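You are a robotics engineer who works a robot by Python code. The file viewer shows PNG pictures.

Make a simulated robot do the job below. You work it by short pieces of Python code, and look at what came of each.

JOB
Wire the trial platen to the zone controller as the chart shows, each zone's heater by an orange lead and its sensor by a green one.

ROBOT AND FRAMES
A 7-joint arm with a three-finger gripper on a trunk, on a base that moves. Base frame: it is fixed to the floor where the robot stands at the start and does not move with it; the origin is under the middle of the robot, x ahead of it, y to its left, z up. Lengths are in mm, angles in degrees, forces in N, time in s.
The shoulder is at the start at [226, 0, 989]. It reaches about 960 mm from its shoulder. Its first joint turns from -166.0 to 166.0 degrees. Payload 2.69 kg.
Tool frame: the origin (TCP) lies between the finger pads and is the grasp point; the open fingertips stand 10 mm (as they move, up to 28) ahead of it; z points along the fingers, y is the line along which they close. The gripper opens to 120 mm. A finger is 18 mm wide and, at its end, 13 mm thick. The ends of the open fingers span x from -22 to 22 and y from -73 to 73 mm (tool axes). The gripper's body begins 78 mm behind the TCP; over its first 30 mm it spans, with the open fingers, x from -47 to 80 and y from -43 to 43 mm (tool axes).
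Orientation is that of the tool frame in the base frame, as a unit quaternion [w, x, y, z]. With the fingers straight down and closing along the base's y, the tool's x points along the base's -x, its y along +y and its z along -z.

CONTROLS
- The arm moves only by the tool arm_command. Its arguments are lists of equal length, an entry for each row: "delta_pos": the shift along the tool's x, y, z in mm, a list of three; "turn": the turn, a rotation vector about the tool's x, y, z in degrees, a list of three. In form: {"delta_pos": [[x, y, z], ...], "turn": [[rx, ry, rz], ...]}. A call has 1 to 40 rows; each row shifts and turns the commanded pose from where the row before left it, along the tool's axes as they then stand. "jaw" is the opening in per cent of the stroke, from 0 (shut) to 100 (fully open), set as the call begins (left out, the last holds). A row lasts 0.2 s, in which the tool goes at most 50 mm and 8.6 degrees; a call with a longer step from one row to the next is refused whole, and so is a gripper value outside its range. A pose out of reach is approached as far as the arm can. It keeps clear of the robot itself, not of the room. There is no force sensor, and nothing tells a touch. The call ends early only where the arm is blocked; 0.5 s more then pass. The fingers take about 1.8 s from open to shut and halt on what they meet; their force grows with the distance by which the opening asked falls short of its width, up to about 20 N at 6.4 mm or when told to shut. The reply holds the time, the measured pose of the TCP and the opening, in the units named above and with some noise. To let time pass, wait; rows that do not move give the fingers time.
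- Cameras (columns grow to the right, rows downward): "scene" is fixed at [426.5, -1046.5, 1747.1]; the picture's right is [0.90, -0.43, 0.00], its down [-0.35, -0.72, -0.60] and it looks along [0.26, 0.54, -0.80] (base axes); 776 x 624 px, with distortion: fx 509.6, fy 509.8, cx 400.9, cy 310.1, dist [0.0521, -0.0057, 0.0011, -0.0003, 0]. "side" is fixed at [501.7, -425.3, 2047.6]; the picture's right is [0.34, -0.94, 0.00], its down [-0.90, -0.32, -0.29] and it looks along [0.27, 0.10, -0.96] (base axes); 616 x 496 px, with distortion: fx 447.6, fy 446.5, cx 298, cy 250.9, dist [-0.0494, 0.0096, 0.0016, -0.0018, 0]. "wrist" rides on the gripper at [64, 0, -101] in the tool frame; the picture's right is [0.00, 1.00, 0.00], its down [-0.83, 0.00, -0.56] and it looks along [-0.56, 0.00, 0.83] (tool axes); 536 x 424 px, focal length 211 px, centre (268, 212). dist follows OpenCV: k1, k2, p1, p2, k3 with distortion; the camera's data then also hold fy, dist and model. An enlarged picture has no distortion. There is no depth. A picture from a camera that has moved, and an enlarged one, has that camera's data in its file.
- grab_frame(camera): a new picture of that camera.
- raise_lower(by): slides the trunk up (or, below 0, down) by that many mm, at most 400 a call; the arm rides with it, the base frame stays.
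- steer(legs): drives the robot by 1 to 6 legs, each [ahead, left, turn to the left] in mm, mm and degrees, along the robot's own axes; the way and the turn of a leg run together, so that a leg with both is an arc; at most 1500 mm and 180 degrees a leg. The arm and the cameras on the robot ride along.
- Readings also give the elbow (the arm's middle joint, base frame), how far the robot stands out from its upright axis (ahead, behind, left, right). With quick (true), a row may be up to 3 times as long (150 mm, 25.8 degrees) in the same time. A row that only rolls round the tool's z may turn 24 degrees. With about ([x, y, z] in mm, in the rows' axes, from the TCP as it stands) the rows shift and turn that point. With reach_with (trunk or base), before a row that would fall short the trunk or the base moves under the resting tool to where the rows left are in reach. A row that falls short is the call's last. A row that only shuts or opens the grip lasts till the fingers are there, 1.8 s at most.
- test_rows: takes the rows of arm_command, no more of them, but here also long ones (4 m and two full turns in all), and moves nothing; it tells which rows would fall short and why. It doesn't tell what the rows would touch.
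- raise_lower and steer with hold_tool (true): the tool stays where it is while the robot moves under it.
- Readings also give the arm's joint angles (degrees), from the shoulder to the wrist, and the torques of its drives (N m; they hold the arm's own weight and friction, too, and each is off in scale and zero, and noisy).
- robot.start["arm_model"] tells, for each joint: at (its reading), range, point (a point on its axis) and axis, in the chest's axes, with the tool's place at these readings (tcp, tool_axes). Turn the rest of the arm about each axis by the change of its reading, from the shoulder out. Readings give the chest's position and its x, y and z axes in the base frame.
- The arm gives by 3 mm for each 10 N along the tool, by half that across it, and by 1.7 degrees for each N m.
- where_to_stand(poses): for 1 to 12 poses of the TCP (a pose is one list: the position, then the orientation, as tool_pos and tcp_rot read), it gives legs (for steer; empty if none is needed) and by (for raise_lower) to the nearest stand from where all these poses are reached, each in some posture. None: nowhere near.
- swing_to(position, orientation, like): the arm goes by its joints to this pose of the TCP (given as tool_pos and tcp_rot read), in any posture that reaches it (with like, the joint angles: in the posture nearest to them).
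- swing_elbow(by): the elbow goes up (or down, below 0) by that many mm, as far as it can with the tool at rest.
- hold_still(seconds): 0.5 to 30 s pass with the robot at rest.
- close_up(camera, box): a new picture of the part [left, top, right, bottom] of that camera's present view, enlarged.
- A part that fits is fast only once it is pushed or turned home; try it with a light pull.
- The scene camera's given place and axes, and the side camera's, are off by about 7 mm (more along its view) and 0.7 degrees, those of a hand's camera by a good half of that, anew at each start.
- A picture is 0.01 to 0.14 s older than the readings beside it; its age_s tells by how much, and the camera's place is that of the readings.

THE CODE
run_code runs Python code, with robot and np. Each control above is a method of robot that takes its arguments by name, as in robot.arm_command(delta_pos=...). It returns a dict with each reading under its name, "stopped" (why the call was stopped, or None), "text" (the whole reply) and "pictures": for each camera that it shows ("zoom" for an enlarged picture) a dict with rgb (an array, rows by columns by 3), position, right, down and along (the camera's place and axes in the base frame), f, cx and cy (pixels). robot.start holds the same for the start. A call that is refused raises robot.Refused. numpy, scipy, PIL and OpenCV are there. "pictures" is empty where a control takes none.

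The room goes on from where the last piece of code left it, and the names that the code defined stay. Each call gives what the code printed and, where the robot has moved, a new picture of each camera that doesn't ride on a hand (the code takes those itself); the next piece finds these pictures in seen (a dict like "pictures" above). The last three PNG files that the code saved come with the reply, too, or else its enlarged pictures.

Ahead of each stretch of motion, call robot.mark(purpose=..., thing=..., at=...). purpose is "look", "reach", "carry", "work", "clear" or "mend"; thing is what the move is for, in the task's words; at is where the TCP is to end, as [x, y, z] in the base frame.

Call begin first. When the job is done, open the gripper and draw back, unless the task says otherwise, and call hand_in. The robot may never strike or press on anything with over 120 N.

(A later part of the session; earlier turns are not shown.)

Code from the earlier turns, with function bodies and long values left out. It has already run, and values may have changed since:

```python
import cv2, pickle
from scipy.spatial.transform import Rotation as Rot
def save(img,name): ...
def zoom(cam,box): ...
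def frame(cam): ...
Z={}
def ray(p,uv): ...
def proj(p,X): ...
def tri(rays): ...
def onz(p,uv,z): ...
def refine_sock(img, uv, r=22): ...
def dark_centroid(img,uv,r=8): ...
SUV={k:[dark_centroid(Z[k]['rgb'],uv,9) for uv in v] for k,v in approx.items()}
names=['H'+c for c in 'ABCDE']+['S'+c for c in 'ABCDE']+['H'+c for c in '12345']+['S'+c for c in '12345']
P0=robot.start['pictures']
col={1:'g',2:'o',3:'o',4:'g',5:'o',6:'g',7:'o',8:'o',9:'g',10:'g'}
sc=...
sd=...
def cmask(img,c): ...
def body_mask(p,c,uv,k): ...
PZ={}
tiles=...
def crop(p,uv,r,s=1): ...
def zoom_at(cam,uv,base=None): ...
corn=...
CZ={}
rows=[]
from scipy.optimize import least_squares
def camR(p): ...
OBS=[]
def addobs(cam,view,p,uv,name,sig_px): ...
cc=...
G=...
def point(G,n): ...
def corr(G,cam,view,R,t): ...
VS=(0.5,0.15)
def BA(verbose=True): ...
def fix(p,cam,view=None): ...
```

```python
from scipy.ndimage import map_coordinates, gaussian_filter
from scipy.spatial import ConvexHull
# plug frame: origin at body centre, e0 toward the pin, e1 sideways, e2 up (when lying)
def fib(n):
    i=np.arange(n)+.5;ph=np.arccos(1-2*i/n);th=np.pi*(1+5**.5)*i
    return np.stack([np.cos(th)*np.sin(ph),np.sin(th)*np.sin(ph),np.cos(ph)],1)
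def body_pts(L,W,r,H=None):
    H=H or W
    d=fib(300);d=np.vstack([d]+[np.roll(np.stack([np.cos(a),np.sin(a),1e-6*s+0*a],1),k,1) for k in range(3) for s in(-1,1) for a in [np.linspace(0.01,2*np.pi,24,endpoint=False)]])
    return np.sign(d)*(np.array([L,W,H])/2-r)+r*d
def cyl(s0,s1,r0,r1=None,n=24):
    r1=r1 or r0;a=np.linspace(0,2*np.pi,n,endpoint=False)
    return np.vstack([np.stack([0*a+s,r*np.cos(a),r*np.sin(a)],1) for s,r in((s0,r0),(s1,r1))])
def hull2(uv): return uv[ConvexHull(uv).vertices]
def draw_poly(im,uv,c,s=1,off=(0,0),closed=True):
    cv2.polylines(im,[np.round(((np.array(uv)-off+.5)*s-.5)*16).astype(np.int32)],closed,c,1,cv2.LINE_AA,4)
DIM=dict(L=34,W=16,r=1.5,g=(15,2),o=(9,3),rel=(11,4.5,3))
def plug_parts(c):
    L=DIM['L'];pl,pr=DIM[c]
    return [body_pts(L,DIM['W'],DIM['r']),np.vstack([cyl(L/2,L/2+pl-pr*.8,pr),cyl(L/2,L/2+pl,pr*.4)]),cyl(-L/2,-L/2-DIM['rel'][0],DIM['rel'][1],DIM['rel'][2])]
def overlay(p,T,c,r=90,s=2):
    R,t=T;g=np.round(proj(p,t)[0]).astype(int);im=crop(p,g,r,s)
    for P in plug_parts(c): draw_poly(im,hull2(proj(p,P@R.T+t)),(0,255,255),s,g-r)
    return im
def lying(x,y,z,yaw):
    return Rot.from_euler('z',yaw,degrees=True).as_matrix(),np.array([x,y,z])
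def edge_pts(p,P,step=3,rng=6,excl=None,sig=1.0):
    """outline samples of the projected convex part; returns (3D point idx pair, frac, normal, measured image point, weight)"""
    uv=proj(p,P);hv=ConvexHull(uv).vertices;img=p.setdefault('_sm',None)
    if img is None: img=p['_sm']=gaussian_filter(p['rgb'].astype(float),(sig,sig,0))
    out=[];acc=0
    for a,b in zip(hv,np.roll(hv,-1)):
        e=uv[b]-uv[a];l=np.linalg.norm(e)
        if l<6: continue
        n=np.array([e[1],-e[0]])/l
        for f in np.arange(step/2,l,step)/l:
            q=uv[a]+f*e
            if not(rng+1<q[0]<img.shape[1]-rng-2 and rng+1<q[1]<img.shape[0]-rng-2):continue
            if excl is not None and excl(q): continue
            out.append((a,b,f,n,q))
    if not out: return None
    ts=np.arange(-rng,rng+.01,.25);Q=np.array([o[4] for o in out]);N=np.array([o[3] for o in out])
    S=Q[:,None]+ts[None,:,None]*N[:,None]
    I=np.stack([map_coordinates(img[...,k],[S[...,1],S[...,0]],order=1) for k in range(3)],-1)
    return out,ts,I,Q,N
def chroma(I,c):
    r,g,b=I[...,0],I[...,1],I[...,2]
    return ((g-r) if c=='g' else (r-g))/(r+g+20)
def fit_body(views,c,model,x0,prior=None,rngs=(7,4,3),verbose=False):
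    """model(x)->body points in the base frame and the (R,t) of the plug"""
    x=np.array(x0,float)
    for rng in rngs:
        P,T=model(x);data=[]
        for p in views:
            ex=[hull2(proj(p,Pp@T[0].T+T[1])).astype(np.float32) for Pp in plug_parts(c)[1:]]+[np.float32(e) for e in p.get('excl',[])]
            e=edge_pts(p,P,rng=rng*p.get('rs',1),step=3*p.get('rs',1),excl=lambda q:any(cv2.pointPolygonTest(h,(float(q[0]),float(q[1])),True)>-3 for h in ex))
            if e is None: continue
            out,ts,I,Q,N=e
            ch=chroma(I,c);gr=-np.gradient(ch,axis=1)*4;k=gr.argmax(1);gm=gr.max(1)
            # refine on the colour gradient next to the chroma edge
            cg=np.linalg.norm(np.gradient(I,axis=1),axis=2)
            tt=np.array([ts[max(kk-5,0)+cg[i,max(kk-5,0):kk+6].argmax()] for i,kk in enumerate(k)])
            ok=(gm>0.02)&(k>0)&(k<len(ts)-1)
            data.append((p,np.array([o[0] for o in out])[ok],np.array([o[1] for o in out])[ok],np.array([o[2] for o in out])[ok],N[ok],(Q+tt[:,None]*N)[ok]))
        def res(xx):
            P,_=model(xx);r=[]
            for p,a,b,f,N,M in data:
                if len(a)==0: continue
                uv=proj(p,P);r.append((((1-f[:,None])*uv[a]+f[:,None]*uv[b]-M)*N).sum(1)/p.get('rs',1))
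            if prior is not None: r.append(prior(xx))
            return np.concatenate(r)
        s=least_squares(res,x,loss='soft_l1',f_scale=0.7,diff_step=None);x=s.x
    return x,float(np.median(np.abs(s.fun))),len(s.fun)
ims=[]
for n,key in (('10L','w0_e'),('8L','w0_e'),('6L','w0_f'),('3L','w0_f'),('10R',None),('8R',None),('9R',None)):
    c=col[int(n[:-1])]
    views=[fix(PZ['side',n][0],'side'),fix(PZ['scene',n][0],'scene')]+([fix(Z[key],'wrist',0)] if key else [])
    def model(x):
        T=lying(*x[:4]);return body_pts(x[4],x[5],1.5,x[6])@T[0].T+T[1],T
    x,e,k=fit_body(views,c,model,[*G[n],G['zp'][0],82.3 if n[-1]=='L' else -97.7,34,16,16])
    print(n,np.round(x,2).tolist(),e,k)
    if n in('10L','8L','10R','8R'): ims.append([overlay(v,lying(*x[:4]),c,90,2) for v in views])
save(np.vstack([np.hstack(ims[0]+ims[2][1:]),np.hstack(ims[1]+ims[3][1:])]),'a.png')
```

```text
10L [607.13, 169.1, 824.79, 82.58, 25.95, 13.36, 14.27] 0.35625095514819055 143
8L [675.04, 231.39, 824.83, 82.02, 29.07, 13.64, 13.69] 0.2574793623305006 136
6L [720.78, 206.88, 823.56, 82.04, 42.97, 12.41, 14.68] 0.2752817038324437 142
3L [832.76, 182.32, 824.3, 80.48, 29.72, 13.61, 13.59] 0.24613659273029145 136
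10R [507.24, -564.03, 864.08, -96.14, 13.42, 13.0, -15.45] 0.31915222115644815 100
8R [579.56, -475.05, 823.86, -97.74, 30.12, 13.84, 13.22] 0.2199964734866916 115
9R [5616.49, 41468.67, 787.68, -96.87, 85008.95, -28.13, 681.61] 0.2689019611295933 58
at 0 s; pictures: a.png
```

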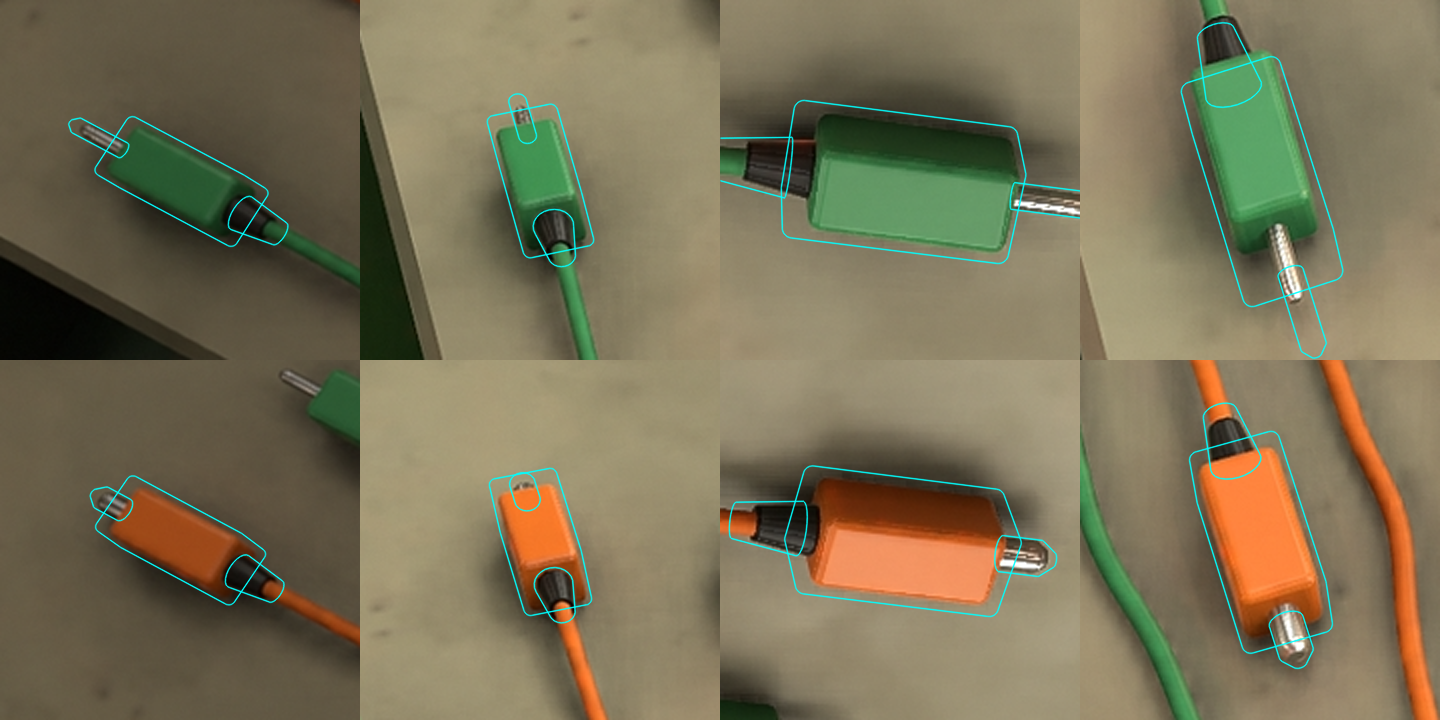

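```python
DIM.update(L=30,W=14,r=2,g=(14,1.7),o=(8,2.7),rel=(10,4.3,3))
ims=[];PL={}
WK={'10L':'w0_e','8L':'w0_e','6L':'w0_f','3L':'w0_f','4L':'w0_f','1L':'w0_c'}
for n in sc:
    c=col[int(n[:-1])];key=WK.get(n)
    views=[fix(PZ['side',n][0],'side'),fix(PZ['scene',n][0],'scene')]+([fix(Z[key],'wrist',0)] if key else [])
    def model(x):
        T=lying(*x[:4]);return body_pts(x[4],x[5],2)@T[0].T+T[1],T
    x0=np.array([*G[n],G['zp'][0],82.3 if n[-1]=='L' else -97.7,30,14])
    x,e,k=fit_body(views,c,model,x0,prior=lambda x:(x-x0)/[3,3,3,10,1,1])
    PL[n]=x[:4]
    print(n,np.round(x,2).tolist(),round(e,2),k)
    if n in('10L','8L','10R','8R'): ims.append([overlay(v,lying(*x[:4]),c,90,2) for v in views])
save(np.vstack([np.hstack(ims[0]+ims[2][1:]),np.hstack(ims[1]+ims[3][1:])]),'a.png')
AM=robot.start['arm_model']
AP=np.array(AM['point']);AA=np.array(AM['axis']);AA/=np.linalg.norm(AA,axis=1)[:,None];Q0=np.array(AM['at']);RNG=np.array(AM['range'])
def fk(q,allp=False):
    R=np.eye(3);t=np.zeros(3);pts=[];axs=[]
    for i in range(7):
        pts.append(R@AP[i]+t);axs.append(R@AA[i])
        Ri=Rot.from_rotvec(AA[i]*np.radians(q[i]-Q0[i])).as_matrix()
        t=t+R@(AP[i]-Ri@AP[i]);R=R@Ri
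    out=(R@np.array(AM['tool_axes']).T,R@np.array(AM['tcp'])+t)
    return out+(np.array(pts),np.array(axs)) if allp else out
def ik(R,t,q,it=60,null=0.05):
    q=np.array(q,float);mid=RNG.mean(1);half=(RNG[:,1]-RNG[:,0])/2
    for k in range(it):
        Rc,tc,pts,axs=fk(q,True)
        e=np.r_[t-tc,200*Rot.from_matrix(R@Rc.T).as_rotvec()]
        J=np.vstack([np.cross(axs,tc-pts).T,200*axs.T])
        u=(q-mid)/half;W=np.diag(1/(1+20*np.clip(np.abs(u)-.8,0,1)*5))
        Jp=W@J.T@np.linalg.inv(J@W@J.T+25*np.eye(6))
        dq=Jp@e+(np.eye(7)-Jp@J)@(-null*u**5)*(k<it-8)
        dq*=min(1,.3/np.abs(dq).max());q=np.clip(q+np.degrees(dq),RNG[:,0],RNG[:,1])
    return q,np.linalg.norm(e)
print(fk(Q0,True)[2])
```

```text
1L [851.63, -100.43, 824.12, 81.96, 30.05, 13.89] 0.25 147
2L [806.22, -193.78, 823.94, 82.32, 29.96, 13.77] 0.05 93
3L [832.77, 182.29, 824.26, 80.52, 29.98, 13.83] 0.25 134
4L [768.23, 95.27, 824.06, 82.05, 30.17, 13.75] 0.55 135
5L [692.29, -166.46, 824.06, 84.0, 30.21, 13.71] 0.18 91
6L [719.6, 200.29, 823.85, 82.01, 30.05, 13.52] 0.48 149
7L [640.84, -177.92, 823.86, 82.25, 29.92, 13.79] 0.22 88
8L [675.07, 231.7, 824.87, 81.93, 29.92, 13.88] 0.25 146
9L [620.03, 43.27, 823.87, 83.47, 29.98, 13.13] 0.34 87
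10L [607.3, 170.66, 824.91, 82.22, 29.96, 13.83] 0.31 154
1R [748.76, -805.74, 823.07, -98.62, 30.44, 13.2] 0.6 116
2R [710.83, -899.99, 823.38, -97.54, 30.41, 12.93] 0.24 127
3R [717.44, -521.14, 823.93, -99.37, 30.03, 13.89] 0.05 100
4R [672.08, -611.46, 824.07, -97.85, 29.87, 13.96] 0.31 86
5R [617.38, -874.71, 822.22, -95.85, 30.52, 12.86] 0.24 131
6R [624.27, -506.27, 823.79, -97.65, 30.85, 12.51] 0.46 103
7R [545.42, -883.98, 823.66, -97.29, 30.01, 12.74] 0.2 129
8R [579.5, -475.24, 824.03, -97.63, 29.94, 13.88] 0.24 105
9R [539.2, -664.11, 823.52, -96.78, 31.44, 13.22] 0.27 100
10R [511.58, -536.3, 823.96, -97.81, 30.08, 13.74] 0.35 99
[[100.    0.  100. ]
 [100.    0.    0. ]
 [100.2 102.7  33.5]
 [127.2 335.  133.8]
 [216.5 292.  202.4]
 [381.  143.6 306.6]
 [381.  143.6 236.6]]
at 0 s; pictures: a.png
```

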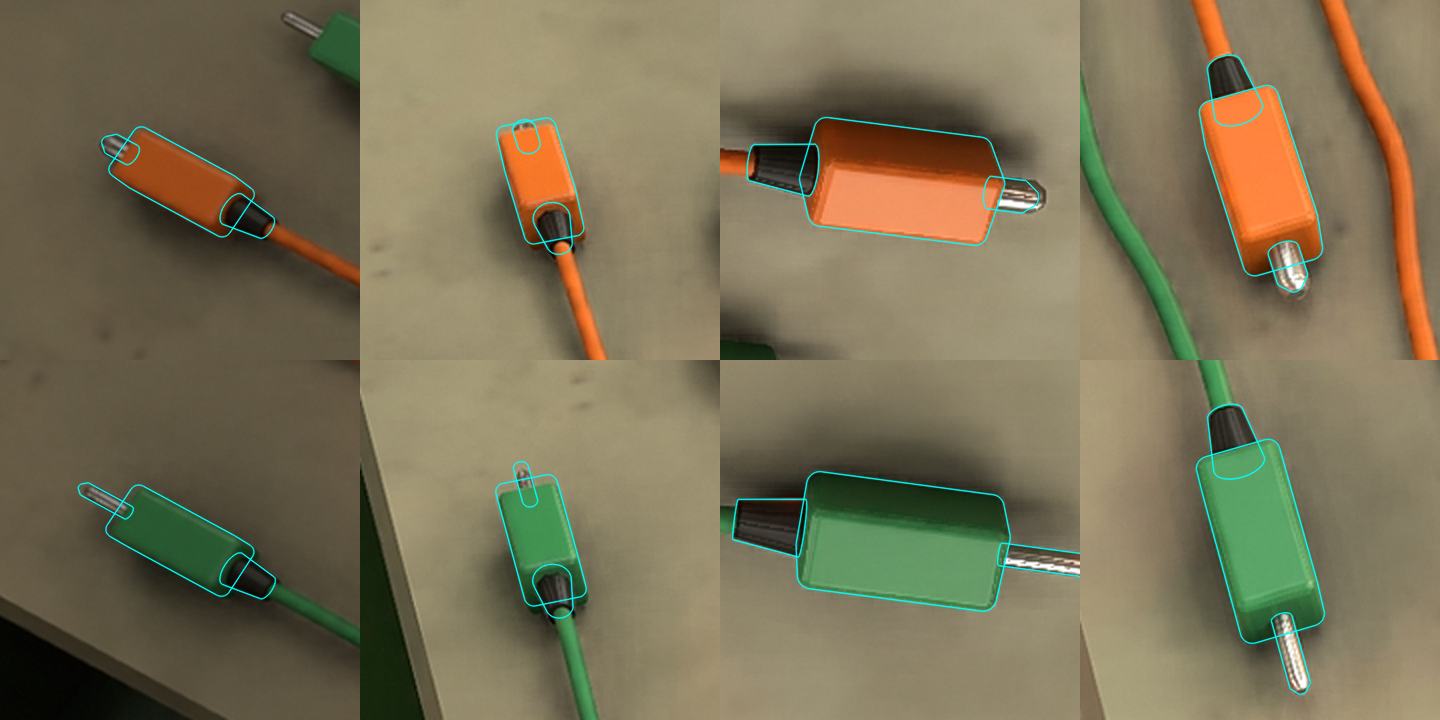

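```python
def q2R(q): return Rot.from_quat([q[1],q[2],q[3],q[0]]).as_matrix()
def R2q(R):
    q=Rot.from_matrix(R).as_quat();return [q[3],q[0],q[1],q[2]]
Rt=q2R(robot.start['tcp_rot']);tt=np.array(robot.start['tool_pos'])
a=fix(Z['sc_g'],'scene');b=fix(Z['sd_g'],'side')
def tool_tri(uva,uvb):
    X,e=tri([ray(a,uva),ray(b,uvb)]);return Rt.T@(X-tt),np.round(e,1)
for nm,ua,ub in [('screw front -x',(483,309),(1154-776,254)),('screw front +x',(401,328),(1114-776,332)),('screw back -x',(455,223),(1107-776,234)),('screw back +x',(371,242),(1064-776,316)),
   ('thumb tip outer mid',(529,566),(1309-776,361)),('thumb knuckle',(499,470),(1258-776,341)),('box front outer corner',(536,265),(1128-776,166))]:
    print(nm,*tool_tri(ua,ub))
ims=[]
for p in (a,b):
    im=p['rgb'].copy()
    def ln(P,c): draw_poly(im,proj(p,np.array(P,float)@Rt.T+tt),c,closed=False)
    ln([[0,0,28],[0,0,-235]],(255,0,0))
    for z in(-78,-108,-138,-168): ln([[-47,-25,z],[-47,25,z]],(255,255,0));ln([[-47,0,z],[47,0,z]],(0,255,255))
    ln([[-9,-60,10],[9,-60,10],[9,-73,10],[-9,-73,10],[-9,-60,10]],(255,0,255))
    ln([[-22,60,10],[22,60,10],[22,73,10],[-22,73,10],[-22,60,10]],(255,0,255))
    ims.append(np.pad(im,((0,628-im.shape[0]),(0,0),(0,0))))
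save(np.hstack(ims),'a.png')
YAW=G['pl'][3];EX=np.array([np.cos(np.radians(YAW)),np.sin(np.radians(YAW)),0]);EY=np.array([-EX[1],EX[0],0]);EZ=np.array([0,0,1.])
def rowc(X,n='HA'):
    d=np.array(X)-point(G,n);return np.array([d@EX,d@EY,d[2]])
for nm,k1,u1,k2,u2,ref in [('platen front right','sc_pl',(222,456),'sd_pl',(470,455),'HE'),('platen back right','sc_pl',(441,402),'sd_pl',(560,272),'HE'),('plate front right','sc_pl',(441,381),'sd_pl',(540,247),'HE'),('plate E','sc_pl',(479,313),'sd_pl',(504,161),'HE'),
  ('ctrl front right','sc_ct',(274,537),'sd_ct',(482,438),'H5'),('ctrl back right','sc_ct',(489,474),'sd_ct',(570,245),'H5'),('ctrl raised','sc_ct',(510,436),'sd_ct',(588,222),'H5')]:
    X,e=tri([ray(fix(Z[k1],'scene'),u1),ray(fix(Z[k2],'side'),u2)]);print(nm,rowc(X,ref),np.round(e,1))
for nm,u1,u2 in [('chart TL',(548,11),(293,27)),('chart TR',(694,141),(489,108)),('chart BL',(518,143),(295,110)),('chart BR',(620,274),(446,176)),('plate back R',(534,212),(348,160)),('ctrl back R',(603,310),(455,207))]:
    X,e=tri([ray(fix(P0['scene'],'scene'),u1),ray(fix(P0['side'],'side'),u2)]);print(nm,X,rowc(X),np.round(e,1))
def ortho(p,z,x0=-480,x1=260,y0=-900,y1=420,s=1.0):
    # top view in row coordinates: picture right = -EY, up = +EX
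    u=np.arange(y1,y0,-1/s);v=np.arange(x1,x0,-1/s);U,V=np.meshgrid(u,v)
    X=point(G,'HA')+U[...,None]*EY+V[...,None]*EX;X[...,2]=z
    uv=proj(p,X.reshape(-1,3)).reshape(*U.shape,2).astype(np.float32)
    return cv2.remap(p['rgb'],uv[...,0],uv[...,1],cv2.INTER_CUBIC)
def mosaic(cam,z,boxes=None,**kw):
    boxes=boxes or {'side':[[l,t,l+205,t+165] for l in(50,215,380) for t in(90,215,325)],'scene':[[l,t,l+258,t+208] for l in(220,420) for t in(100,260,410)]}[cam]
    acc=0;wt=0
    for bx in boxes:
        p=fix(zoom(cam,bx),cam);im=ortho(p,z,**kw).astype(float)
        q=dict(p);h,w_=p['rgb'].shape[:2];m=np.minimum.outer(np.minimum(np.arange(h),np.arange(h)[::-1]),np.minimum(np.arange(w_),np.arange(w_)[::-1]));q['rgb']=np.clip(m-2,0,255).astype(np.uint8)
        m=ortho(q,z,**kw).astype(float)[...,None];acc=acc+im*m;wt=wt+m
    return (acc/np.maximum(wt,1e-6)).clip(0,255).astype(np.uint8)
M0=mosaic('side',G['zt'][0]+3)
save(np.clip(M0*1.5,0,255).astype(np.uint8),'b.png')
```

```text
screw front -x [-16.9 -44.9 -90.9] [0.2 0.2]
screw front +x [ 17.  -45.1 -90.9] [0. 0.]
screw back -x [ -16.7  -45.  -127.4] [0.2 0.2]
screw back +x [  17.3  -45.  -127.2] [0.3 0.3]
thumb tip outer mid [  0.4 -75.4   7.6] [0. 0.]
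thumb knuckle [ -0.1 -73.3 -37.4] [0.4 0.4]
box front outer corner [-45.9 -16.5 -89.5] [0.1 0.1]
platen front right [-90.1 -31.2   5.7] [0.5 0.5]
platen back right [ 39.6 -26.   -0. ] [0. 0.]
plate front right [49.1 -7.4 -3.7] [0.9 0.9]
plate E [91.8 37.8 -5.5] [0.2 0.2]
ctrl front right [-87.5 -25.3  -1.2] [0.1 0.1]
ctrl back right [ 41.2 -25.7  -2.1] [0.6 0.6]
ctrl raised [ 45.7 -24.8  31. ] [0.4 0.4]
chart TL [1232.9 -148.2 1235.1] [262.5   5.6 357.6] [0.1 0.1]
chart TR [1171.2 -619.5 1236.3] [ 264.6 -469.8  358.8] [1.1 1.1]
chart BL [1227.3 -153.   919.9] [257.6   0.1  42.4] [2.3 2.3]
chart BR [1162.4 -624.6  924.2] [ 256.5 -476.    46.7] [2. 2.]
plate back R [1150.5 -348.3  871.7] [ 207.6 -203.8   -5.8] [3.8 3.8]
ctrl back R [1087.1 -674.3  904.7] [ 188.6 -535.4   27.2] [4.1 4.1]
at 0 s; pictures: a.png, b.png
```

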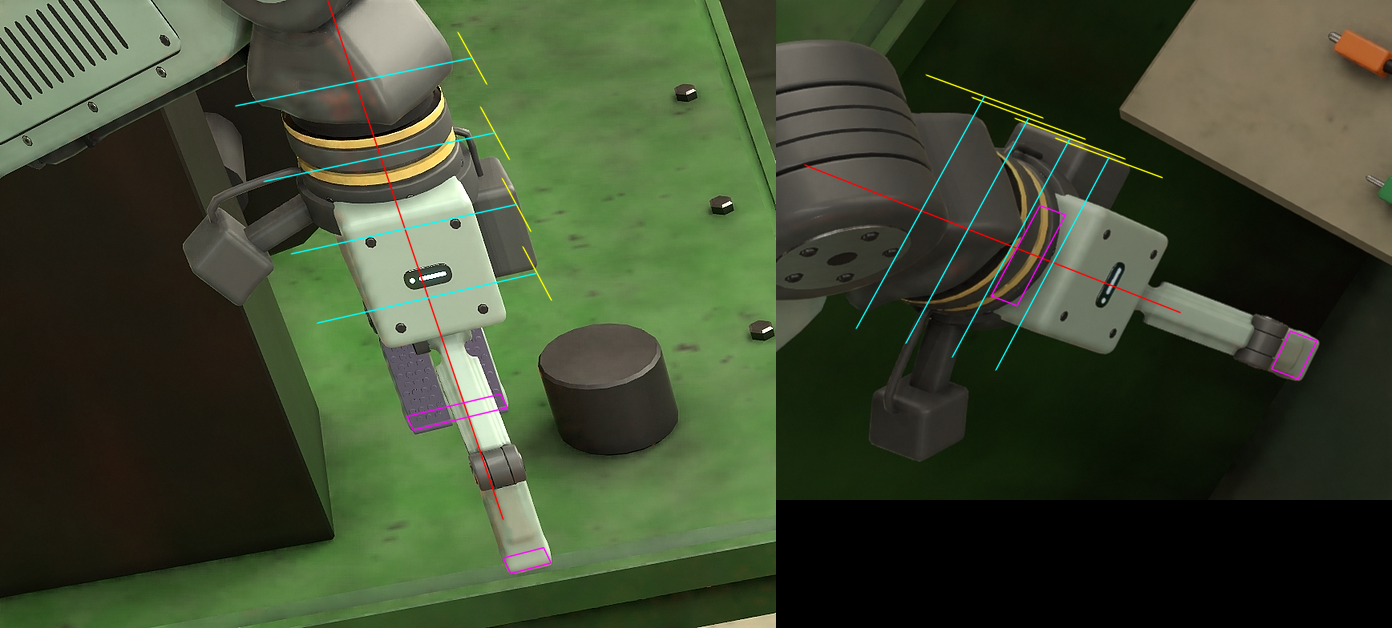

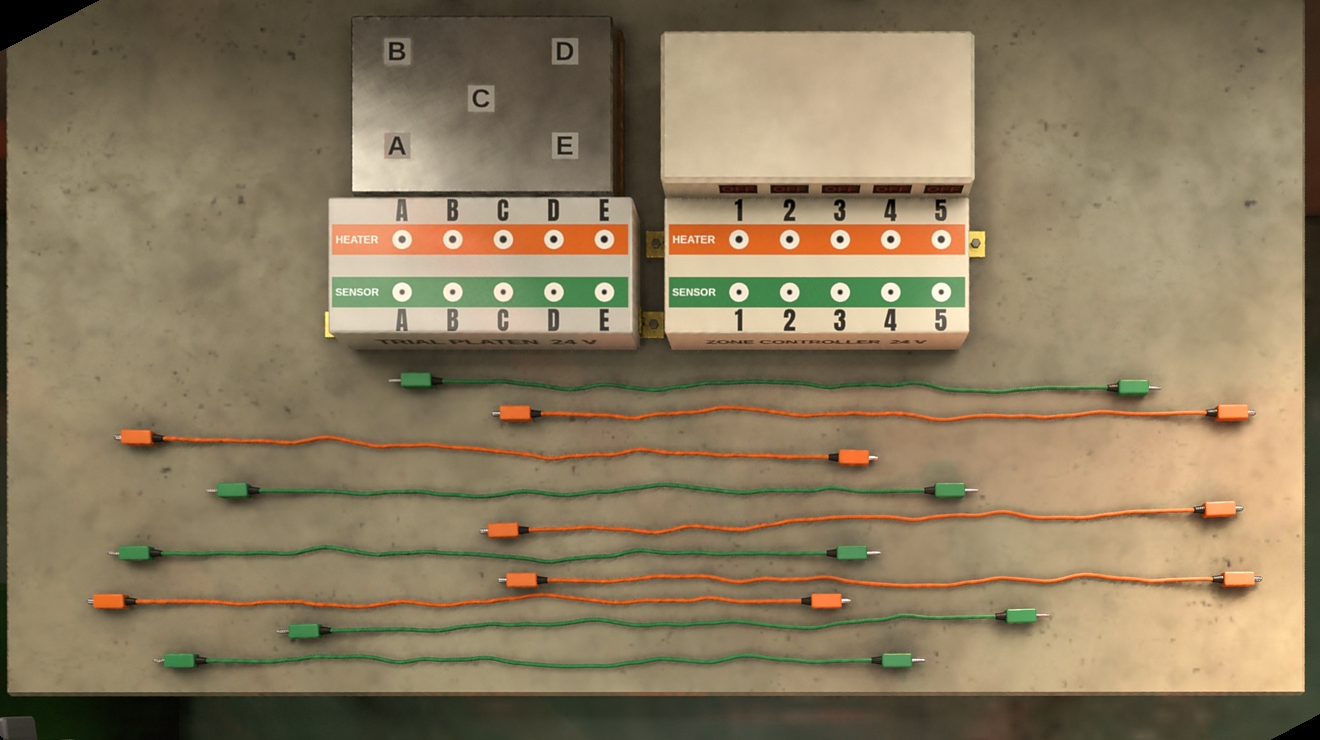

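```python
TH=8.0;TIP=27.0
def grasp_pose(pl,th=TH,clear=1.5,s_ax=-8.3,tip=None,zt=None):
    """s_ax: where the tool axis crosses the plug's axis, from the body centre toward the pin"""
    tip=tip or TIP;zt=pl[2]-7 if zt is None else zt
    a=np.array([np.cos(np.radians(pl[3])),np.sin(np.radians(pl[3])),0]);s,c=np.sin(np.radians(th)),np.cos(np.radians(th))
    z=s*a-c*EZ;x=-c*a-s*EZ;R=np.stack([x,np.cross(z,x),z],1)
    h0=clear+22*abs(s)  # height of the fingertips' middle
    cross=np.array([pl[0],pl[1],zt+7])+s_ax*a
    tipc=cross+z*(7-h0)/c
    return R,tipc-z*tip
def insR(yaw=0,th=TH):
    f=Rot.from_euler('z',yaw,degrees=True).apply(EX);s,c=np.sin(np.radians(th)),np.cos(np.radians(th))
    z=c*f-s*EZ;x=s*f+c*EZ;return np.stack([x,np.cross(z,x),z],1)
def ins_pose(n,h=0,yaw=0):
    R=insR(yaw);return R,point(G,n)+EZ*(23.3+h)-R[:,2]*24.5
def slerp(R0,R1,f): return R0@Rot.from_rotvec(f*Rot.from_matrix(R0.T@R1).as_rotvec()).as_matrix()
def up(T,h): return T[0],T[1]+EZ*h
seq=[('3L','HA'),('3R','H3'),('2R','H5'),('2L','HB'),('8L','HC'),('8R','H1'),('7R','H4'),('7L','HE'),('1L','SC'),('1R','S1'),('10L','SA'),('10R','S5')]
def simulate(b,verbose=False):
    ch=np.array([126.9,0,988.3])+b;q=Q0.copy();T=(Rt,tt+b);worst=0;mm=999;low=9e9
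    for pn,sn in seq:
        g=grasp_pose(PL[pn]);i=ins_pose(sn)
        for nm,T1 in((pn+'^',up(g,80)),(pn,g),('',up(g,100)),('',up(i,70)),(sn,i),('',up(i,80))):
            for f in np.linspace(0,1,4)[1:]:
                q,e=ik(slerp(T[0],T1[0],f),T[1]+f*(T1[1]-T[1])-ch,q,it=18);worst=max(worst,e)
            T=T1;m=np.minimum(q-RNG[:,0],RNG[:,1]-q).min();mm=min(mm,m);el=fk(q,True)[2][3]+ch;low=min(low,el[2])
            if verbose and nm and nm[-1]!='^': print(nm,np.round(q),round(e,1),el)
    return round(worst,1),round(mm),round(low)
for b in [(0,-330,0),(60,-330,0),(120,-330,0),(60,-330,47),(60,-380,47),(60,-280,47)]: print(b,simulate(np.array(b)))
simulate(np.array((60,-330,47)),True)
```

```text
(0, -330, 0) (np.float64(1598.8), 0, 642)
(60, -330, 0) (np.float64(1378.6), 0, 632)
(120, -330, 0) (np.float64(348.8), 0, 664)
(60, -330, 47) (np.float64(1591.6), 0, 682)
(60, -380, 47) (np.float64(74.9), 0, 683)
(60, -280, 47) (np.float64(1544.5), 0, 695)
3L [-55.  95.  95.  29.  90.  87. 126.] 0.0 [ 520.3  -55.1 1064.1]
HA [-164.  -66.  145.    2.  162. -115.   58.] 418.1 [ 619.9 -404.6  915.4]
3R [-159.  -66.  134.    2.  158. -115. -126.] 611.7 [ 612.  -429.2  911.5]
H3 [ -94.  -49.   99.  120.    9.  -45. -139.] 0.0 [ 341.8 -600.7  801.6]
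2R [-103.  -66.   90.   74.   72. -108. -172.] 459.4 [ 397.2 -641.8  888.7]
H5 [ -87.  -55.   99.  113.   24.  -33. -147.] 0.0 [ 303.9 -628.5  831.7]
2L [-149.  -66.  121.   98.   71. -114.  -26.] 0.2 [ 591.6 -475.4  905.3]
HB [-151.  -52.  104.  108.  -21.  -80. -114.] 0.0 [ 557.7 -438.6  821.5]
8L [-164.  -66.  110.   88.   74.  -98.   17.] 315.6 [ 616.9 -390.1  899.8]
HC [-143.  -50.  103.  113.  -20.  -77. -117.] 0.0 [ 531.1 -469.9  808. ]
8R [ -99.  -66.  107.  136.   90. -115. -172.] 152.5 [ 372.2 -653.7  898.3]
H1 [-106.  -45.   99.  123.   -3.  -55. -133.] 0.0 [ 391.4 -570.5  786.1]
7R [ -83.  -66.   94.   92.   75. -112. -172.] 414.8 [ 282.1 -661.7  891.1]
H4 [ -90.  -51.   99.  117.   16.  -39. -143.] 0.0 [ 321.2 -614.8  814.9]
7L [-139.  -66.  111.  130.   83. -113.    0.] 0.0 [ 559.1 -524.8  898.2]
HE [-127.  -46.  101.  120.  -15.  -69. -124.] 0.0 [ 470.3 -519.6  787.7]
1L [-164.  -66.  126.   82.   63. -112.  -27.] 29.4 [ 619.1 -395.7  908. ]
SC [-140.  -48.   98.  122.  -23.  -83. -118.] 0.0 [ 516.6 -476.8  797.5]
1R [-108.  -66.   94.   79.   72. -111. -172.] 398.9 [ 419.9 -633.9  891.1]
S1 [ -97.  -44.   92.  132.   -4.  -58. -133.] 0.0 [ 353.3 -573.3  775.9]
10L [-164.  -66.  109.  102.   75. -102.   24.] 233.0 [ 616.8 -390.   899.5]
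SA [-158.  -53.  101.  111.  -24.  -90. -111.] 0.0 [ 571.2 -407.8  825.6]
10R [ -81.  -66.  107.  141.   92. -115. -172.] 191.7 [ 270.7 -664.5  898.5]
S5 [ -77.  -54.   94.  121.   25.  -34. -147.] 0.0 [ 255.7 -624.5  827.5]
at 0 s; pictures: none, as the robot has not moved
```

```python
rs=np.random.RandomState(0)
def sols(T,b,n=40):
    ch=np.array([126.9,0,988.3])+b;out=[]
    for k in range(n):
        q0=RNG[:,0]+rs.rand(7)*(RNG[:,1]-RNG[:,0]);q0[1]=rs.uniform(40,124);q0[0]=rs.uniform(-120,20);q0[2]=rs.uniform(-30,140)
        q,e=ik(T[0],T[1]-ch,q0,it=30,null=0.01)
        if e<1: out.append(np.r_[q,fk(q,True)[2][3]+ch-b])
    out=np.array(out);return out[np.argsort(out[:,-1])] if len(out) else out
b=np.array((60,-330,47))
for nm,T in [('3L',grasp_pose(PL['3L'])),('HA',ins_pose('HA')),('3R',grasp_pose(PL['3R'])),('H3',ins_pose('H3')),('2R',grasp_pose(PL['2R']))]:
    print(nm);s=sols(T,b);s=s[(s[:,-1]>880)&(s[:,1]>0)];print(np.round(s[::max(1,len(s)//9)]).astype(int))
```

```text
3L
[[ -40   79   -3   29    9 -102  -37  501  234  957]
 [ -39   80  -10   29   15 -101  -36  505  229  958]
 [ -36   80  -20   29   25 -101  -34  511  223  960]
 [ -50   83   40   29  -36  -99  -48  475  263  970]
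 [ -31   84  -47   29   53  -96  -28  524  205  974]
 [ -53   86   58   29  -53  -96  -51  467  271  983]
 [ -52  103  130   29 -125  -79  -51  467  264 1048]
 [ -50  105  138   29 -134  -78  -50  471  259 1053]
 [ -49  105  144   29   41   77  131  474  256 1056]]
HA
[[ -82   74   91  103  156   16  -51  307  338  886]
 [ -82   75   92  103  159   16  -54  307  339  892]
 [ -81   84  100  103    8  -14   88  315  348  946]
 [ -81   88  103  103 -162   15 -106  319  349  967]
 [ -80   90  104  103 -157   16 -112  321  349  977]
 [ -78   97  111  103 -142   20 -135  335  344 1023]
 [  12  109 -122  103 -160   84  124  572  -45 1087]
 [ -69  113  128  103   50  -33   16  376  307 1109]
 [ -69  113  128  103 -130   33 -164  376  306 1110]
 [ -64  118  136  103   51  -38    8  395  284 1137]]
3R
[[ -34   77   74  111  -87 -102   24  538  171  917]
 [ -35   81   77  111  -89  -99   24  538  178  939]
 [ -36   82   78  111   90   97 -156  538  180  947]
 [ -36   83   78  111  -91  -97   24  538  181  949]
 [ -37   89   82  111   85   90 -156  536  187  985]
 [ -37   92   85  111   83   87 -155  535  189 1005]
 [ -37   97   88  111 -101  -82   26  532  189 1035]
 [ -37  111   98  111 -112  -68   30  518  174 1114]
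 [ -36  114  100  111 -114  -66   31  514  168 1130]
 [ -35  118  103  111 -117  -63   33  510  159 1148]
 [ -34  121  106  111   59   60 -145  504  149 1166]]
H3
[[ -37   80  100  120    6  -76   89  529  186  919]
 [ -37   81  101  120    6  -76   87  531  185  927]
 [ -29  106  117  120   -3  -77   60  549  140 1073]
 [  76  107 -117  120  164   49  125  339 -332 1078]
 [  76  108 -118  120  163   50  127  342 -329 1085]
 [ -26  111  120  120   -5  -76   55  549  123 1099]
 [ -23  115  124  120   -7  -76   50  547  106 1121]
 [ -23  115  125  120   -7  -76   50  546  104 1123]
 [ -21  117  127  120   -8  -75   47  544   94 1134]]
2R
[[  66   73  -37   51   31 -110   60  392 -312  910]
 [  35   74   40   51  134  106 -151  505 -220  915]
 [  68   75  -43   51 -142  109 -118  383 -319  919]
 [  70   77  -50   51 -135  107 -116  375 -325  929]
 [  31   77   51   51  123  103 -154  517 -208  931]
 [  30   78   54   51  120  102 -155  520 -205  936]
 [  27   85   69   51  -76  -95   22  532 -193  967]
 [  27   85   71   51  -77  -94   22  533 -192  970]
 [  25   91   82   51  -89  -89   21  537 -186  997]
 [  25   92   86   51   88   87 -159  537 -186 1005]
 [  26   99  100   51 -106  -81   22  533 -186 1038]
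 [  26  102  106   51 -112  -78   23  530 -187 1051]
 [  27  102  107   51 -114  -77   24  529 -188 1055]
 [  31  110  128   51 -134  -70   29  509 -201 1093]
 [  33  113  136   51 -143  -68   32  499 -208 1105]
 [  35  114  140   51   33   67 -147  493 -212 1110]
 [  37  116  146   51 -153  -65   36  485 -219 1117]]
at 0 s; pictures: none, as the robot has not moved
```

```python
LOG=[]
def rd(r):
    global LAST
    LAST=r;LOG.append({k:v for k,v in r.items() if k not in('pictures','text')})
    return q2R(r['tcp_rot']),np.array(r['tool_pos'],float)
def status(r):
    T=rd(r)
    s=f"t {r['t']} pos {r['tool_pos']} w {r['gripper_width']} q {np.round(r['joint angles']).astype(int).tolist()} elbow {np.round(r['elbow']).astype(int).tolist()} chest z {r['chest position'][2]} stop {r['stopped']}"
    if 'CMD' in globals(): s+=f"\n   meas-cmd {np.round(T[1]-CMD[1],1)} rot(tool) {np.round(np.degrees(Rot.from_matrix(CMD[0].T@T[0]).as_rotvec()),2).tolist()}"
    print(s);return T
robot.mark(purpose='reach',thing='orange lead for zone E',at=[556,-177,1059])
r=robot.steer(legs=[[50,-320,0]]);status(r);print(r['text'])
```

```text
t 3.1 pos [556.0, -178.8, 1060.3] w 120.0 q [-90, 108, 49, 116, 52, 115, 138] elbow [305, 14, 1122] chest z 989.0 stop None
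t: 3.1
tool_pos: [556.0, -178.8, 1060.3]
tcp_rot: [-0.001, 0.004, 1.0, 0.001]
gripper_width: 120.0
joint angles: [-89.9, 108.1, 48.7, 116.3, 52.1, 115.2, 138.0]
joint torques: [-0.12, 9.25, -7.75, -4.68, -0.07, 0.11, -0.01]
elbow: [304.8, 14.5, 1122.5]
trunk travel left (down, up): [-566.0, 47.0]
robot x, y, heading: [48.9, -322.4, -0.4]
stands out: [559.0, 306.0, 410.0, 306.0]
chest position: [174.5, -322.0, 989.0]
chest axes: [[1.0, -0.0061, 0.0], [0.0061, 1.0, -0.0003], [0.0, 0.0003, 1.0]]
at 3 s; pictures: scene, side
```

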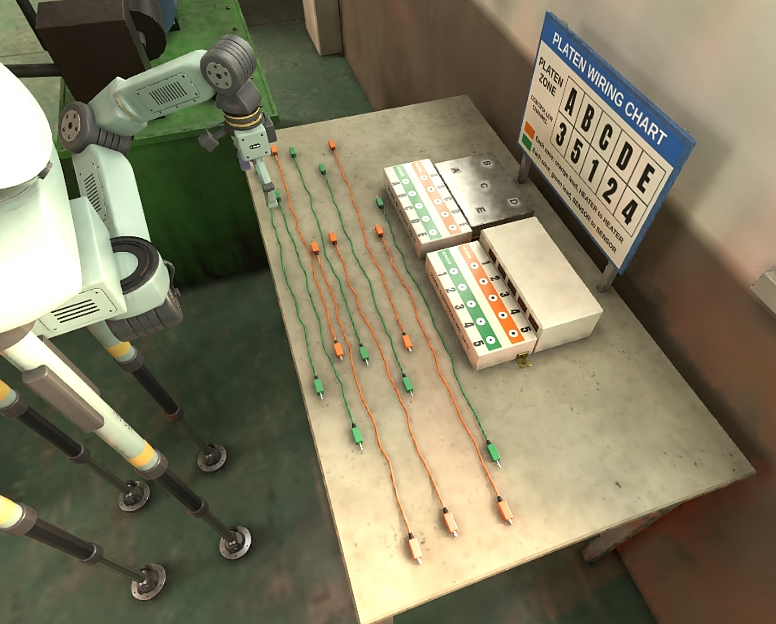

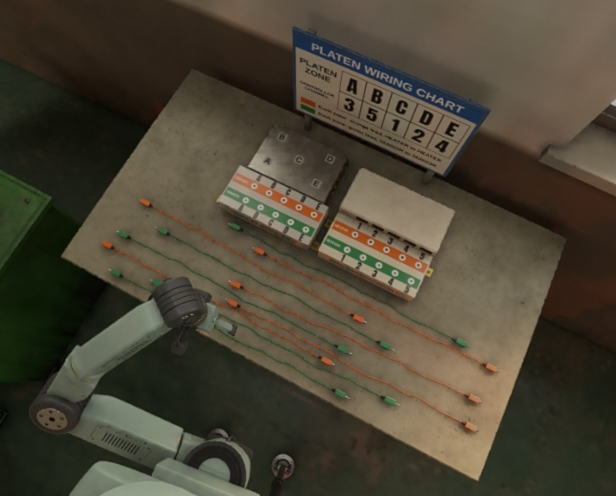

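```python
def center_obs(p,cam,view,n,T=None,rngs=(10,5,3)):
    c=col[int(n[:-1])];q=fix(p,cam,view);T0=T or lying(*G[n],G['zp'][0],PL[n][3]);B=body_pts(30,14,2)
    def model(x):
        T=(T0[0],T0[1]+x[0]*q['right']+x[1]*q['down']);return B@T[0].T+T[1],T
    # start from the colour blob
    g=proj(q,T0[1])[0];cc_,h=body_mask(p,c,g,13);x0=np.zeros(2)
    dist=(T0[1]-q['position'])@q['along']
    if cc_ is not None and cam=='wrist':
        x0=(np.array(cc_)-g)*dist/p['f']
        if np.linalg.norm(x0)>8: x0=np.zeros(2)
    x,e,k=fit_body([q],c,model,x0,prior=lambda x:(x-x0)/10,rngs=rngs)
    T=model(x)[1];return proj(q,T[1])[0],e,k,overlay(q,T,c,90,1)
OBS[:]=[o for o in OBS if o[5] not in sc]
tl=[]
for n in sc:
    for cam in('scene','side'):
        uv,e,k,im=center_obs(PZ[cam,n][0],cam,None,n,rngs=(5,3))
        addobs(cam,None,PZ[cam,n][0],uv,n,1.5 if n in('2R','5R','7R','1R','9R','6R') else 0.7)
for n,key in WK.items():
    uv,e,k,im=center_obs(Z[key],'wrist',0,n,rngs=(5,3));addobs('wrist',0,Z[key],uv,n,0.7)
def wzoom(X,w=None,view=None,size=90):
    w=w or frame('wrist');g=proj(fix(w,'wrist',view),X)[0]
    hw,hh=size/2,size/2*424/536
    l=np.clip(g[0]-hw,0,536-2*hw);t=np.clip(g[1]-hh,0,424-2*hh)
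    return zoom('wrist',[l,t,np.ceil(l+2*hw),np.ceil(t+2*hh)])
w=frame('wrist');im=w['rgb'].copy();q=fix(w,'wrist')
for n in list(sc)+names:
    g=proj(q,point(G,n))[0]
    if 0<g[0]<536 and 0<g[1]<424: cv2.putText(im,n,(int(g[0]),int(g[1])),0,.3,(255,255,0))
save(cv2.resize(im,None,fx=2,fy=2,interpolation=cv2.INTER_CUBIC),'a.png')
```

```text
at 3 s; pictures: a.png
```

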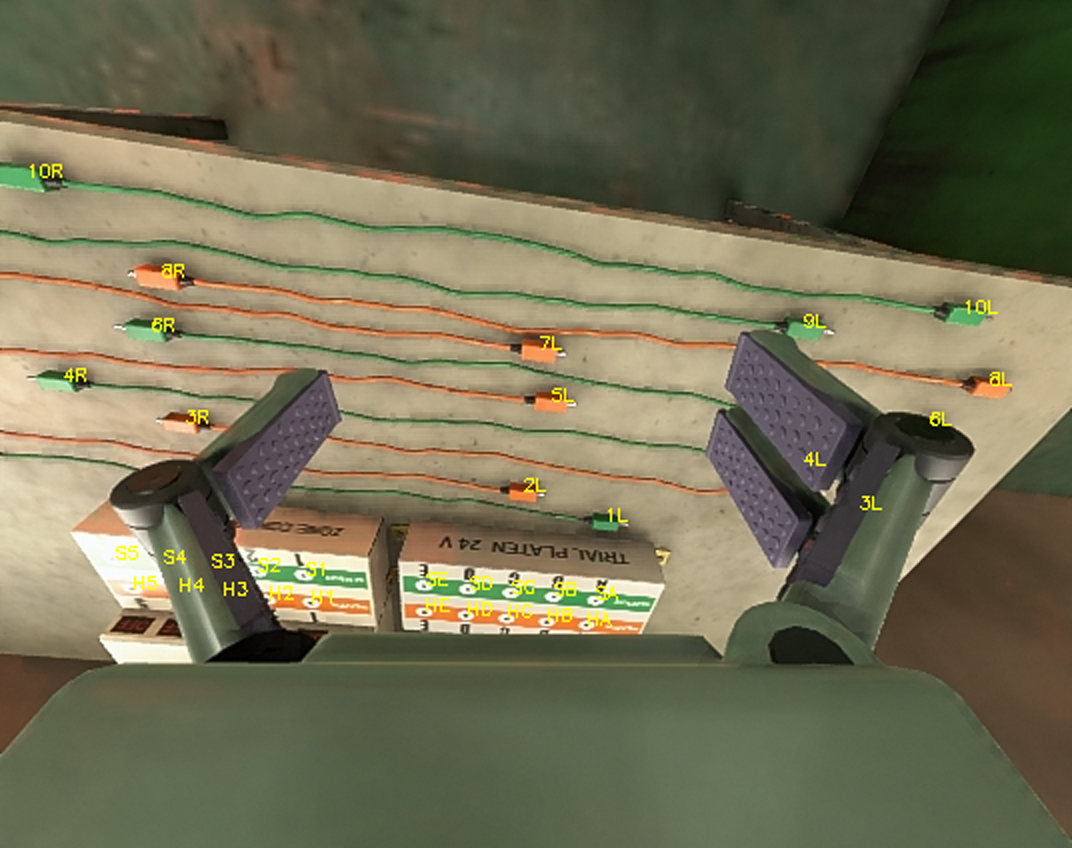

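```python
def sock_obs(p,cam,view,n,search=14):
    """centre of the socket's pale ring: fit of its projected outer circle to the edge"""
    q=fix(p,cam,view);X=point(G,n);a=np.linspace(0,2*np.pi,72,endpoint=False)
    circ=lambda X,r: proj(q,X+r*np.stack([np.cos(a),np.sin(a),0*a],1))
    img=gaussian_filter(p['rgb'].astype(float),(1,1,0));sat=(img.max(2)-img.min(2))/(img.max(2)+10)
    smp=lambda I,uv: map_coordinates(I,[uv[...,1],uv[...,0]],order=1,mode='nearest')
    pxmm=p['f']/((X-q['position'])@q['along'])
    ci,co=circ(X,7.5),circ(X,11.5);st=max(1,pxmm/3);g=np.arange(-6*pxmm,6*pxmm+.1,st);D=np.stack(np.meshgrid(g,g),-1).reshape(-1,2)
    scv=(smp(sat,co[None]+D[:,None])-smp(sat,ci[None]+D[:,None])).mean(1);d=D[scv.argmax()]
    g0=proj(q,X)[0]+d;Xc=onz(q,g0,X[2]);rr=np.arange(7,12.01,.05)
    U=np.stack([circ(Xc,r) for r in rr],1);I=np.stack([smp(img[...,k],U) for k in range(3)],-1);S=smp(sat,U)
    gr=np.linalg.norm(np.gradient(I,axis=1),axis=2);k=gr.argmax(1);ok=(S[:,-1]-S[:,0]>0.15)&(k>0)&(k<len(rr)-1)
    if ok.sum()<30: return None
    A=np.stack([np.cos(a),np.sin(a),1+0*a],1)[ok]
    s=least_squares(lambda x:A@x-rr[k][ok],[0,0,9.5],loss='cauchy',f_scale=.1)
    Xf=Xc+np.r_[s.x[:2],0];uv=proj(q,Xf)[0]
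    r=int(16*pxmm);g=np.round(uv).astype(int);im=crop(p,g,r,70/r);draw_poly(im,circ(Xf,s.x[2]),(0,0,255),70/r,g-r)
    return uv,Xf,s.x[2],float(np.median(np.abs(s.fun))),int(ok.sum()),im[:140,:140]
def sheet(ims,n=8):
    h=max(i.shape[0] for i in ims);w_=max(i.shape[1] for i in ims)
    ims=[np.pad(i,((0,h-i.shape[0]),(0,w_-i.shape[1]),(0,0))) for i in ims];n=min(n,len(ims))
    ims+= [ims[0]*0]*(-len(ims)%n)
    return np.vstack([np.hstack(ims[i:i+n]) for i in range(0,len(ims),n)])
def add_view(view,plugs,socks):
    w=frame('wrist');ims=[]
    for n in plugs:
        p=wzoom(point(G,n),w);uv,e,k,im=center_obs(p,'wrist',view,n);addobs('wrist',view,p,uv,n,0.8);ims.append(im);print(n,round(e,2),k,end='; ')
    for n in socks:
        p=wzoom(point(G,n),w);o=sock_obs(p,'wrist',view,n)
        if o is None: print(n,'none');continue
        addobs('wrist',view,p,o[0],n,0.5);ims.append(o[5]);print(n,round(o[2],2),round(o[3],2),o[4],end='; ')
    print();return sheet(ims)
OBS[:]=[o for o in OBS if not(o[5] in names and o[0]!='wrist')]
for i,n in enumerate(names):
    b='pl' if i<10 else 'ct'
    for cam,k in(('side','sd_'),('scene','sc_')):
        o=sock_obs(Z[k+b],cam,None,n);uv0=np.array(SUV[k+b][i%10])
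        if i%5==0: print(n,cam,None if o is None else (np.round(o[0]-uv0,2).tolist(),round(o[2],2),o[4]))
        addobs(cam,None,Z[k+b],uv0 if o is None else o[0],n,0.4)
save(add_view(1,['8R','6R','4R','3R','7L','5L','2L','1L','10L','8L'],['SA','SC','SE','HA','HC','HE','S1','H1','S5']),'a.png')
BA()
```

```text
HA side ([-0.19, 0.12], np.float64(9.07), 72)
HA scene ([-0.3, 0.36], np.float64(9.03), 72)
SA side None
SA scene ([-0.08, 0.28], np.float64(9.04), 72)
H1 side ([-0.23, 0.14], np.float64(9.1), 72)
H1 scene ([-0.47, 0.28], np.float64(9.03), 72)
S1 side ([-0.28, 0.09], np.float64(9.1), 72)
S1 scene ([-0.1, 0.34], np.float64(9.06), 72)
8R 0.24 98; 6R 0.23 91; 4R 0.26 92; 3R 0.25 76; 7L 0.25 73; 5L 0.24 67; 2L 0.24 58; 1L 0.25 58; 10L 0.52 88; 8L 0.27 83; SA 9.1 0.06 72; SC 9.11 0.09 72; SE 9.13 0.08 72; HA 9.12 0.07 72; HC 9.1 0.09 72; HE 9.16 0.06 72; S1 9.11 0.07 72; H1 9.14 0.09 72; S5 none

scene [2.94, 1.34, 16.79, 0.12, 0.94, 0.52] +- [2.8, 2.49, 3.63, 0.04, 0.08, 0.11]
side [0.19, -1.56, -12.32, -0.13, -0.23, -0.01] +- [2.4, 2.73, 3.55, 0.1, 0.07, 0.12]
wrist [-0.29, -0.7, -1.97, -0.03, 0.04, -0.21] +- [2.14, 2.14, 3.19, 0.11, 0.12, 0.14]
pl [922.22, -110.94, 878.05, -7.73, 48.2, 50.13] +- [2.73, 2.32, 3.15, 0.13, 0.12, 0.16]
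ct [878.97, -429.05, 878.01, -7.72, 48.19, 50.17] +- [2.66, 2.37, 3.16, 0.13, 0.13, 0.17]
zp [824.78] +- [3.19]
zt [818.3] +- [3.39]
('v', 0) [0.01, 0.1, -0.08, -0.03, -0.05, -0.01] +- [0.49, 0.47, 0.46, 0.11, 0.1, 0.1]
('v', 1) [-0.02, -0.13, 0.05, 0.03, 0.06, -0.04] +- [0.48, 0.46, 0.45, 0.11, 0.1, 0.1]
rms 0.28304007557457495 [('wrist', 0, 'H2', [-1.4, -0.7]), ('wrist', 0, 'H1', [0.9, 0.2]), ('side', None, '4R', [-0.5, 0.8]), ('side', None, '2R', [0.7, -0.4]), ('side', None, '7R', [0.4, -0.6])]
at 3 s; pictures: a.png
```

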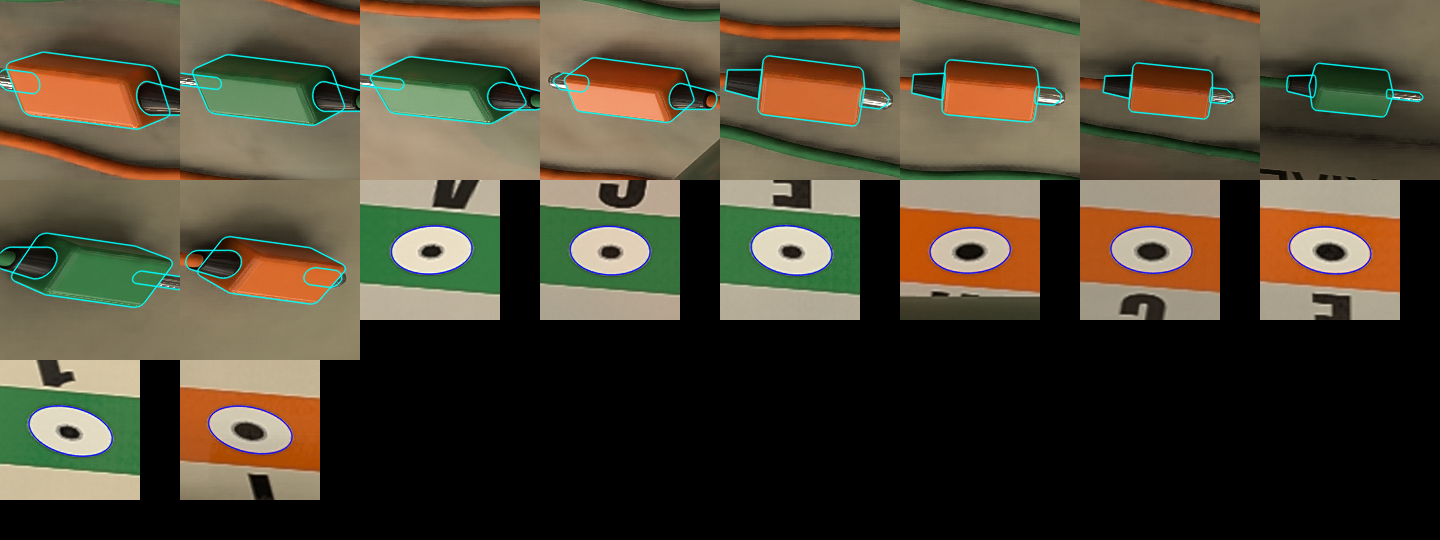

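```python
for n in sc: PL[n]=np.r_[G[n],G['zp'][0],PL[n][3]]
def chest(): return np.array(LAST['chest axes']).T,np.array(LAST['chest position'])
def ikb(T,q,**k):
    C,c=chest();return ik(C.T@T[0],C.T@(T[1]-c),q,**k)
def fkb(q):
    C,c=chest();R,t,pts,ax=fk(q,True);return C@R,C@t+c,pts@C.T+c
g=grasp_pose(PL['2R']);hov=(g[0],g[1]-g[0][:,2]*110)
q1,e=ikb(hov,[26,102,106,51,-112,-78,23],null=0);print(q1,e,hov[1])
qa=np.array(LAST['joint angles'])
for f in np.linspace(0,1,11):
    R,t,pts=fkb(qa+f*(q1-qa));d=hov[1]-LAST['tool_pos'];d/=np.linalg.norm(d)
    print(round(f,1),t,R[:,2],'elbow',pts[3],'off line',round(np.linalg.norm(np.cross(t-LAST['tool_pos'],d))))
```

```text
[  32.3  111.3  104.1   32.9 -117.5  -93.7   31.9] 2.8475264384042727e-13 [ 714.4 -871.7  958. ]
0.0 [ 556.2 -180.5 1060. ] [-0.  0. -1.] elbow [ 303.6   12.2 1122.9] off line 0
0.1 [ 615.9 -320.5 1091.5] [-0.  -0.5 -0.9] elbow [ 375.9   -1.9 1122.2] off line 59
0.2 [ 664.8 -441.2 1170.7] [-0.1 -0.9 -0.5] elbow [ 443.2  -31.3 1121.4] off line 157
0.3 [ 732.7 -525.4 1261.1] [-0.1 -1.  -0. ] elbow [ 502.5  -74.4 1120.4] off line 270
0.4 [ 827.7 -582.3 1319.8] [ 0.1 -1.   0.3] elbow [ 550.9 -129.  1119.4] off line 366
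0.5 [ 929.9 -630.9 1318.6] [ 0.4 -0.8  0.3] elbow [ 586.4 -192.6 1118.2] off line 423
0.6 [1004.2 -684.1 1256.7] [ 0.7 -0.7  0.2] elbow [ 607.4 -262.1 1117. ] off line 428
0.7 [1020.7 -743.1 1157.4] [ 0.8 -0.6 -0.2] elbow [ 613.2 -334.2 1115.7] off line 378
0.8 [ 968.6 -800.3 1055.8] [ 0.7 -0.5 -0.6] elbow [ 603.5 -405.7 1114.4] off line 280
0.9 [ 858.1 -845.9  983.4] [ 0.4 -0.3 -0.9] elbow [ 579.  -473.3 1113.2] off line 148
1.0 [ 714.4 -871.7  958. ] [-0.  -0.1 -1. ] elbow [ 541.  -534.1 1112. ] off line 0
at 3 s; pictures: none, as the robot has not moved
```

```python
hov=(g[0],g[1]-g[0][:,2]*160)
q1,e=ikb(hov,q1,null=0);print(q1,e)
robot.mark(purpose='reach',thing='orange lead for zone E, controller end',at=g[1].tolist())
try:
    r=robot.swing_to(position=hov[1].tolist(),orientation=[float(v) for v in R2q(hov[0])],like=q1.tolist());CMD=hov;status(r)
except robot.Refused as ex: print('refused',ex)
```

```text
[  38.8  113.2  105.1   18.9 -116.9 -100.9   38. ] 2.4699948664728934e-13
t 9.4 pos [716.0, -866.6, 1006.9] w 120.0 q [40, 112, 101, 17, -112, -102, 38] elbow [511, -562, 1120] chest z 989.0 stop None
   meas-cmd [ 0.7 -1.8 -0.6] rot(tool) [-0.04, -0.12, 0.1]
at 9 s; pictures: scene, side
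```

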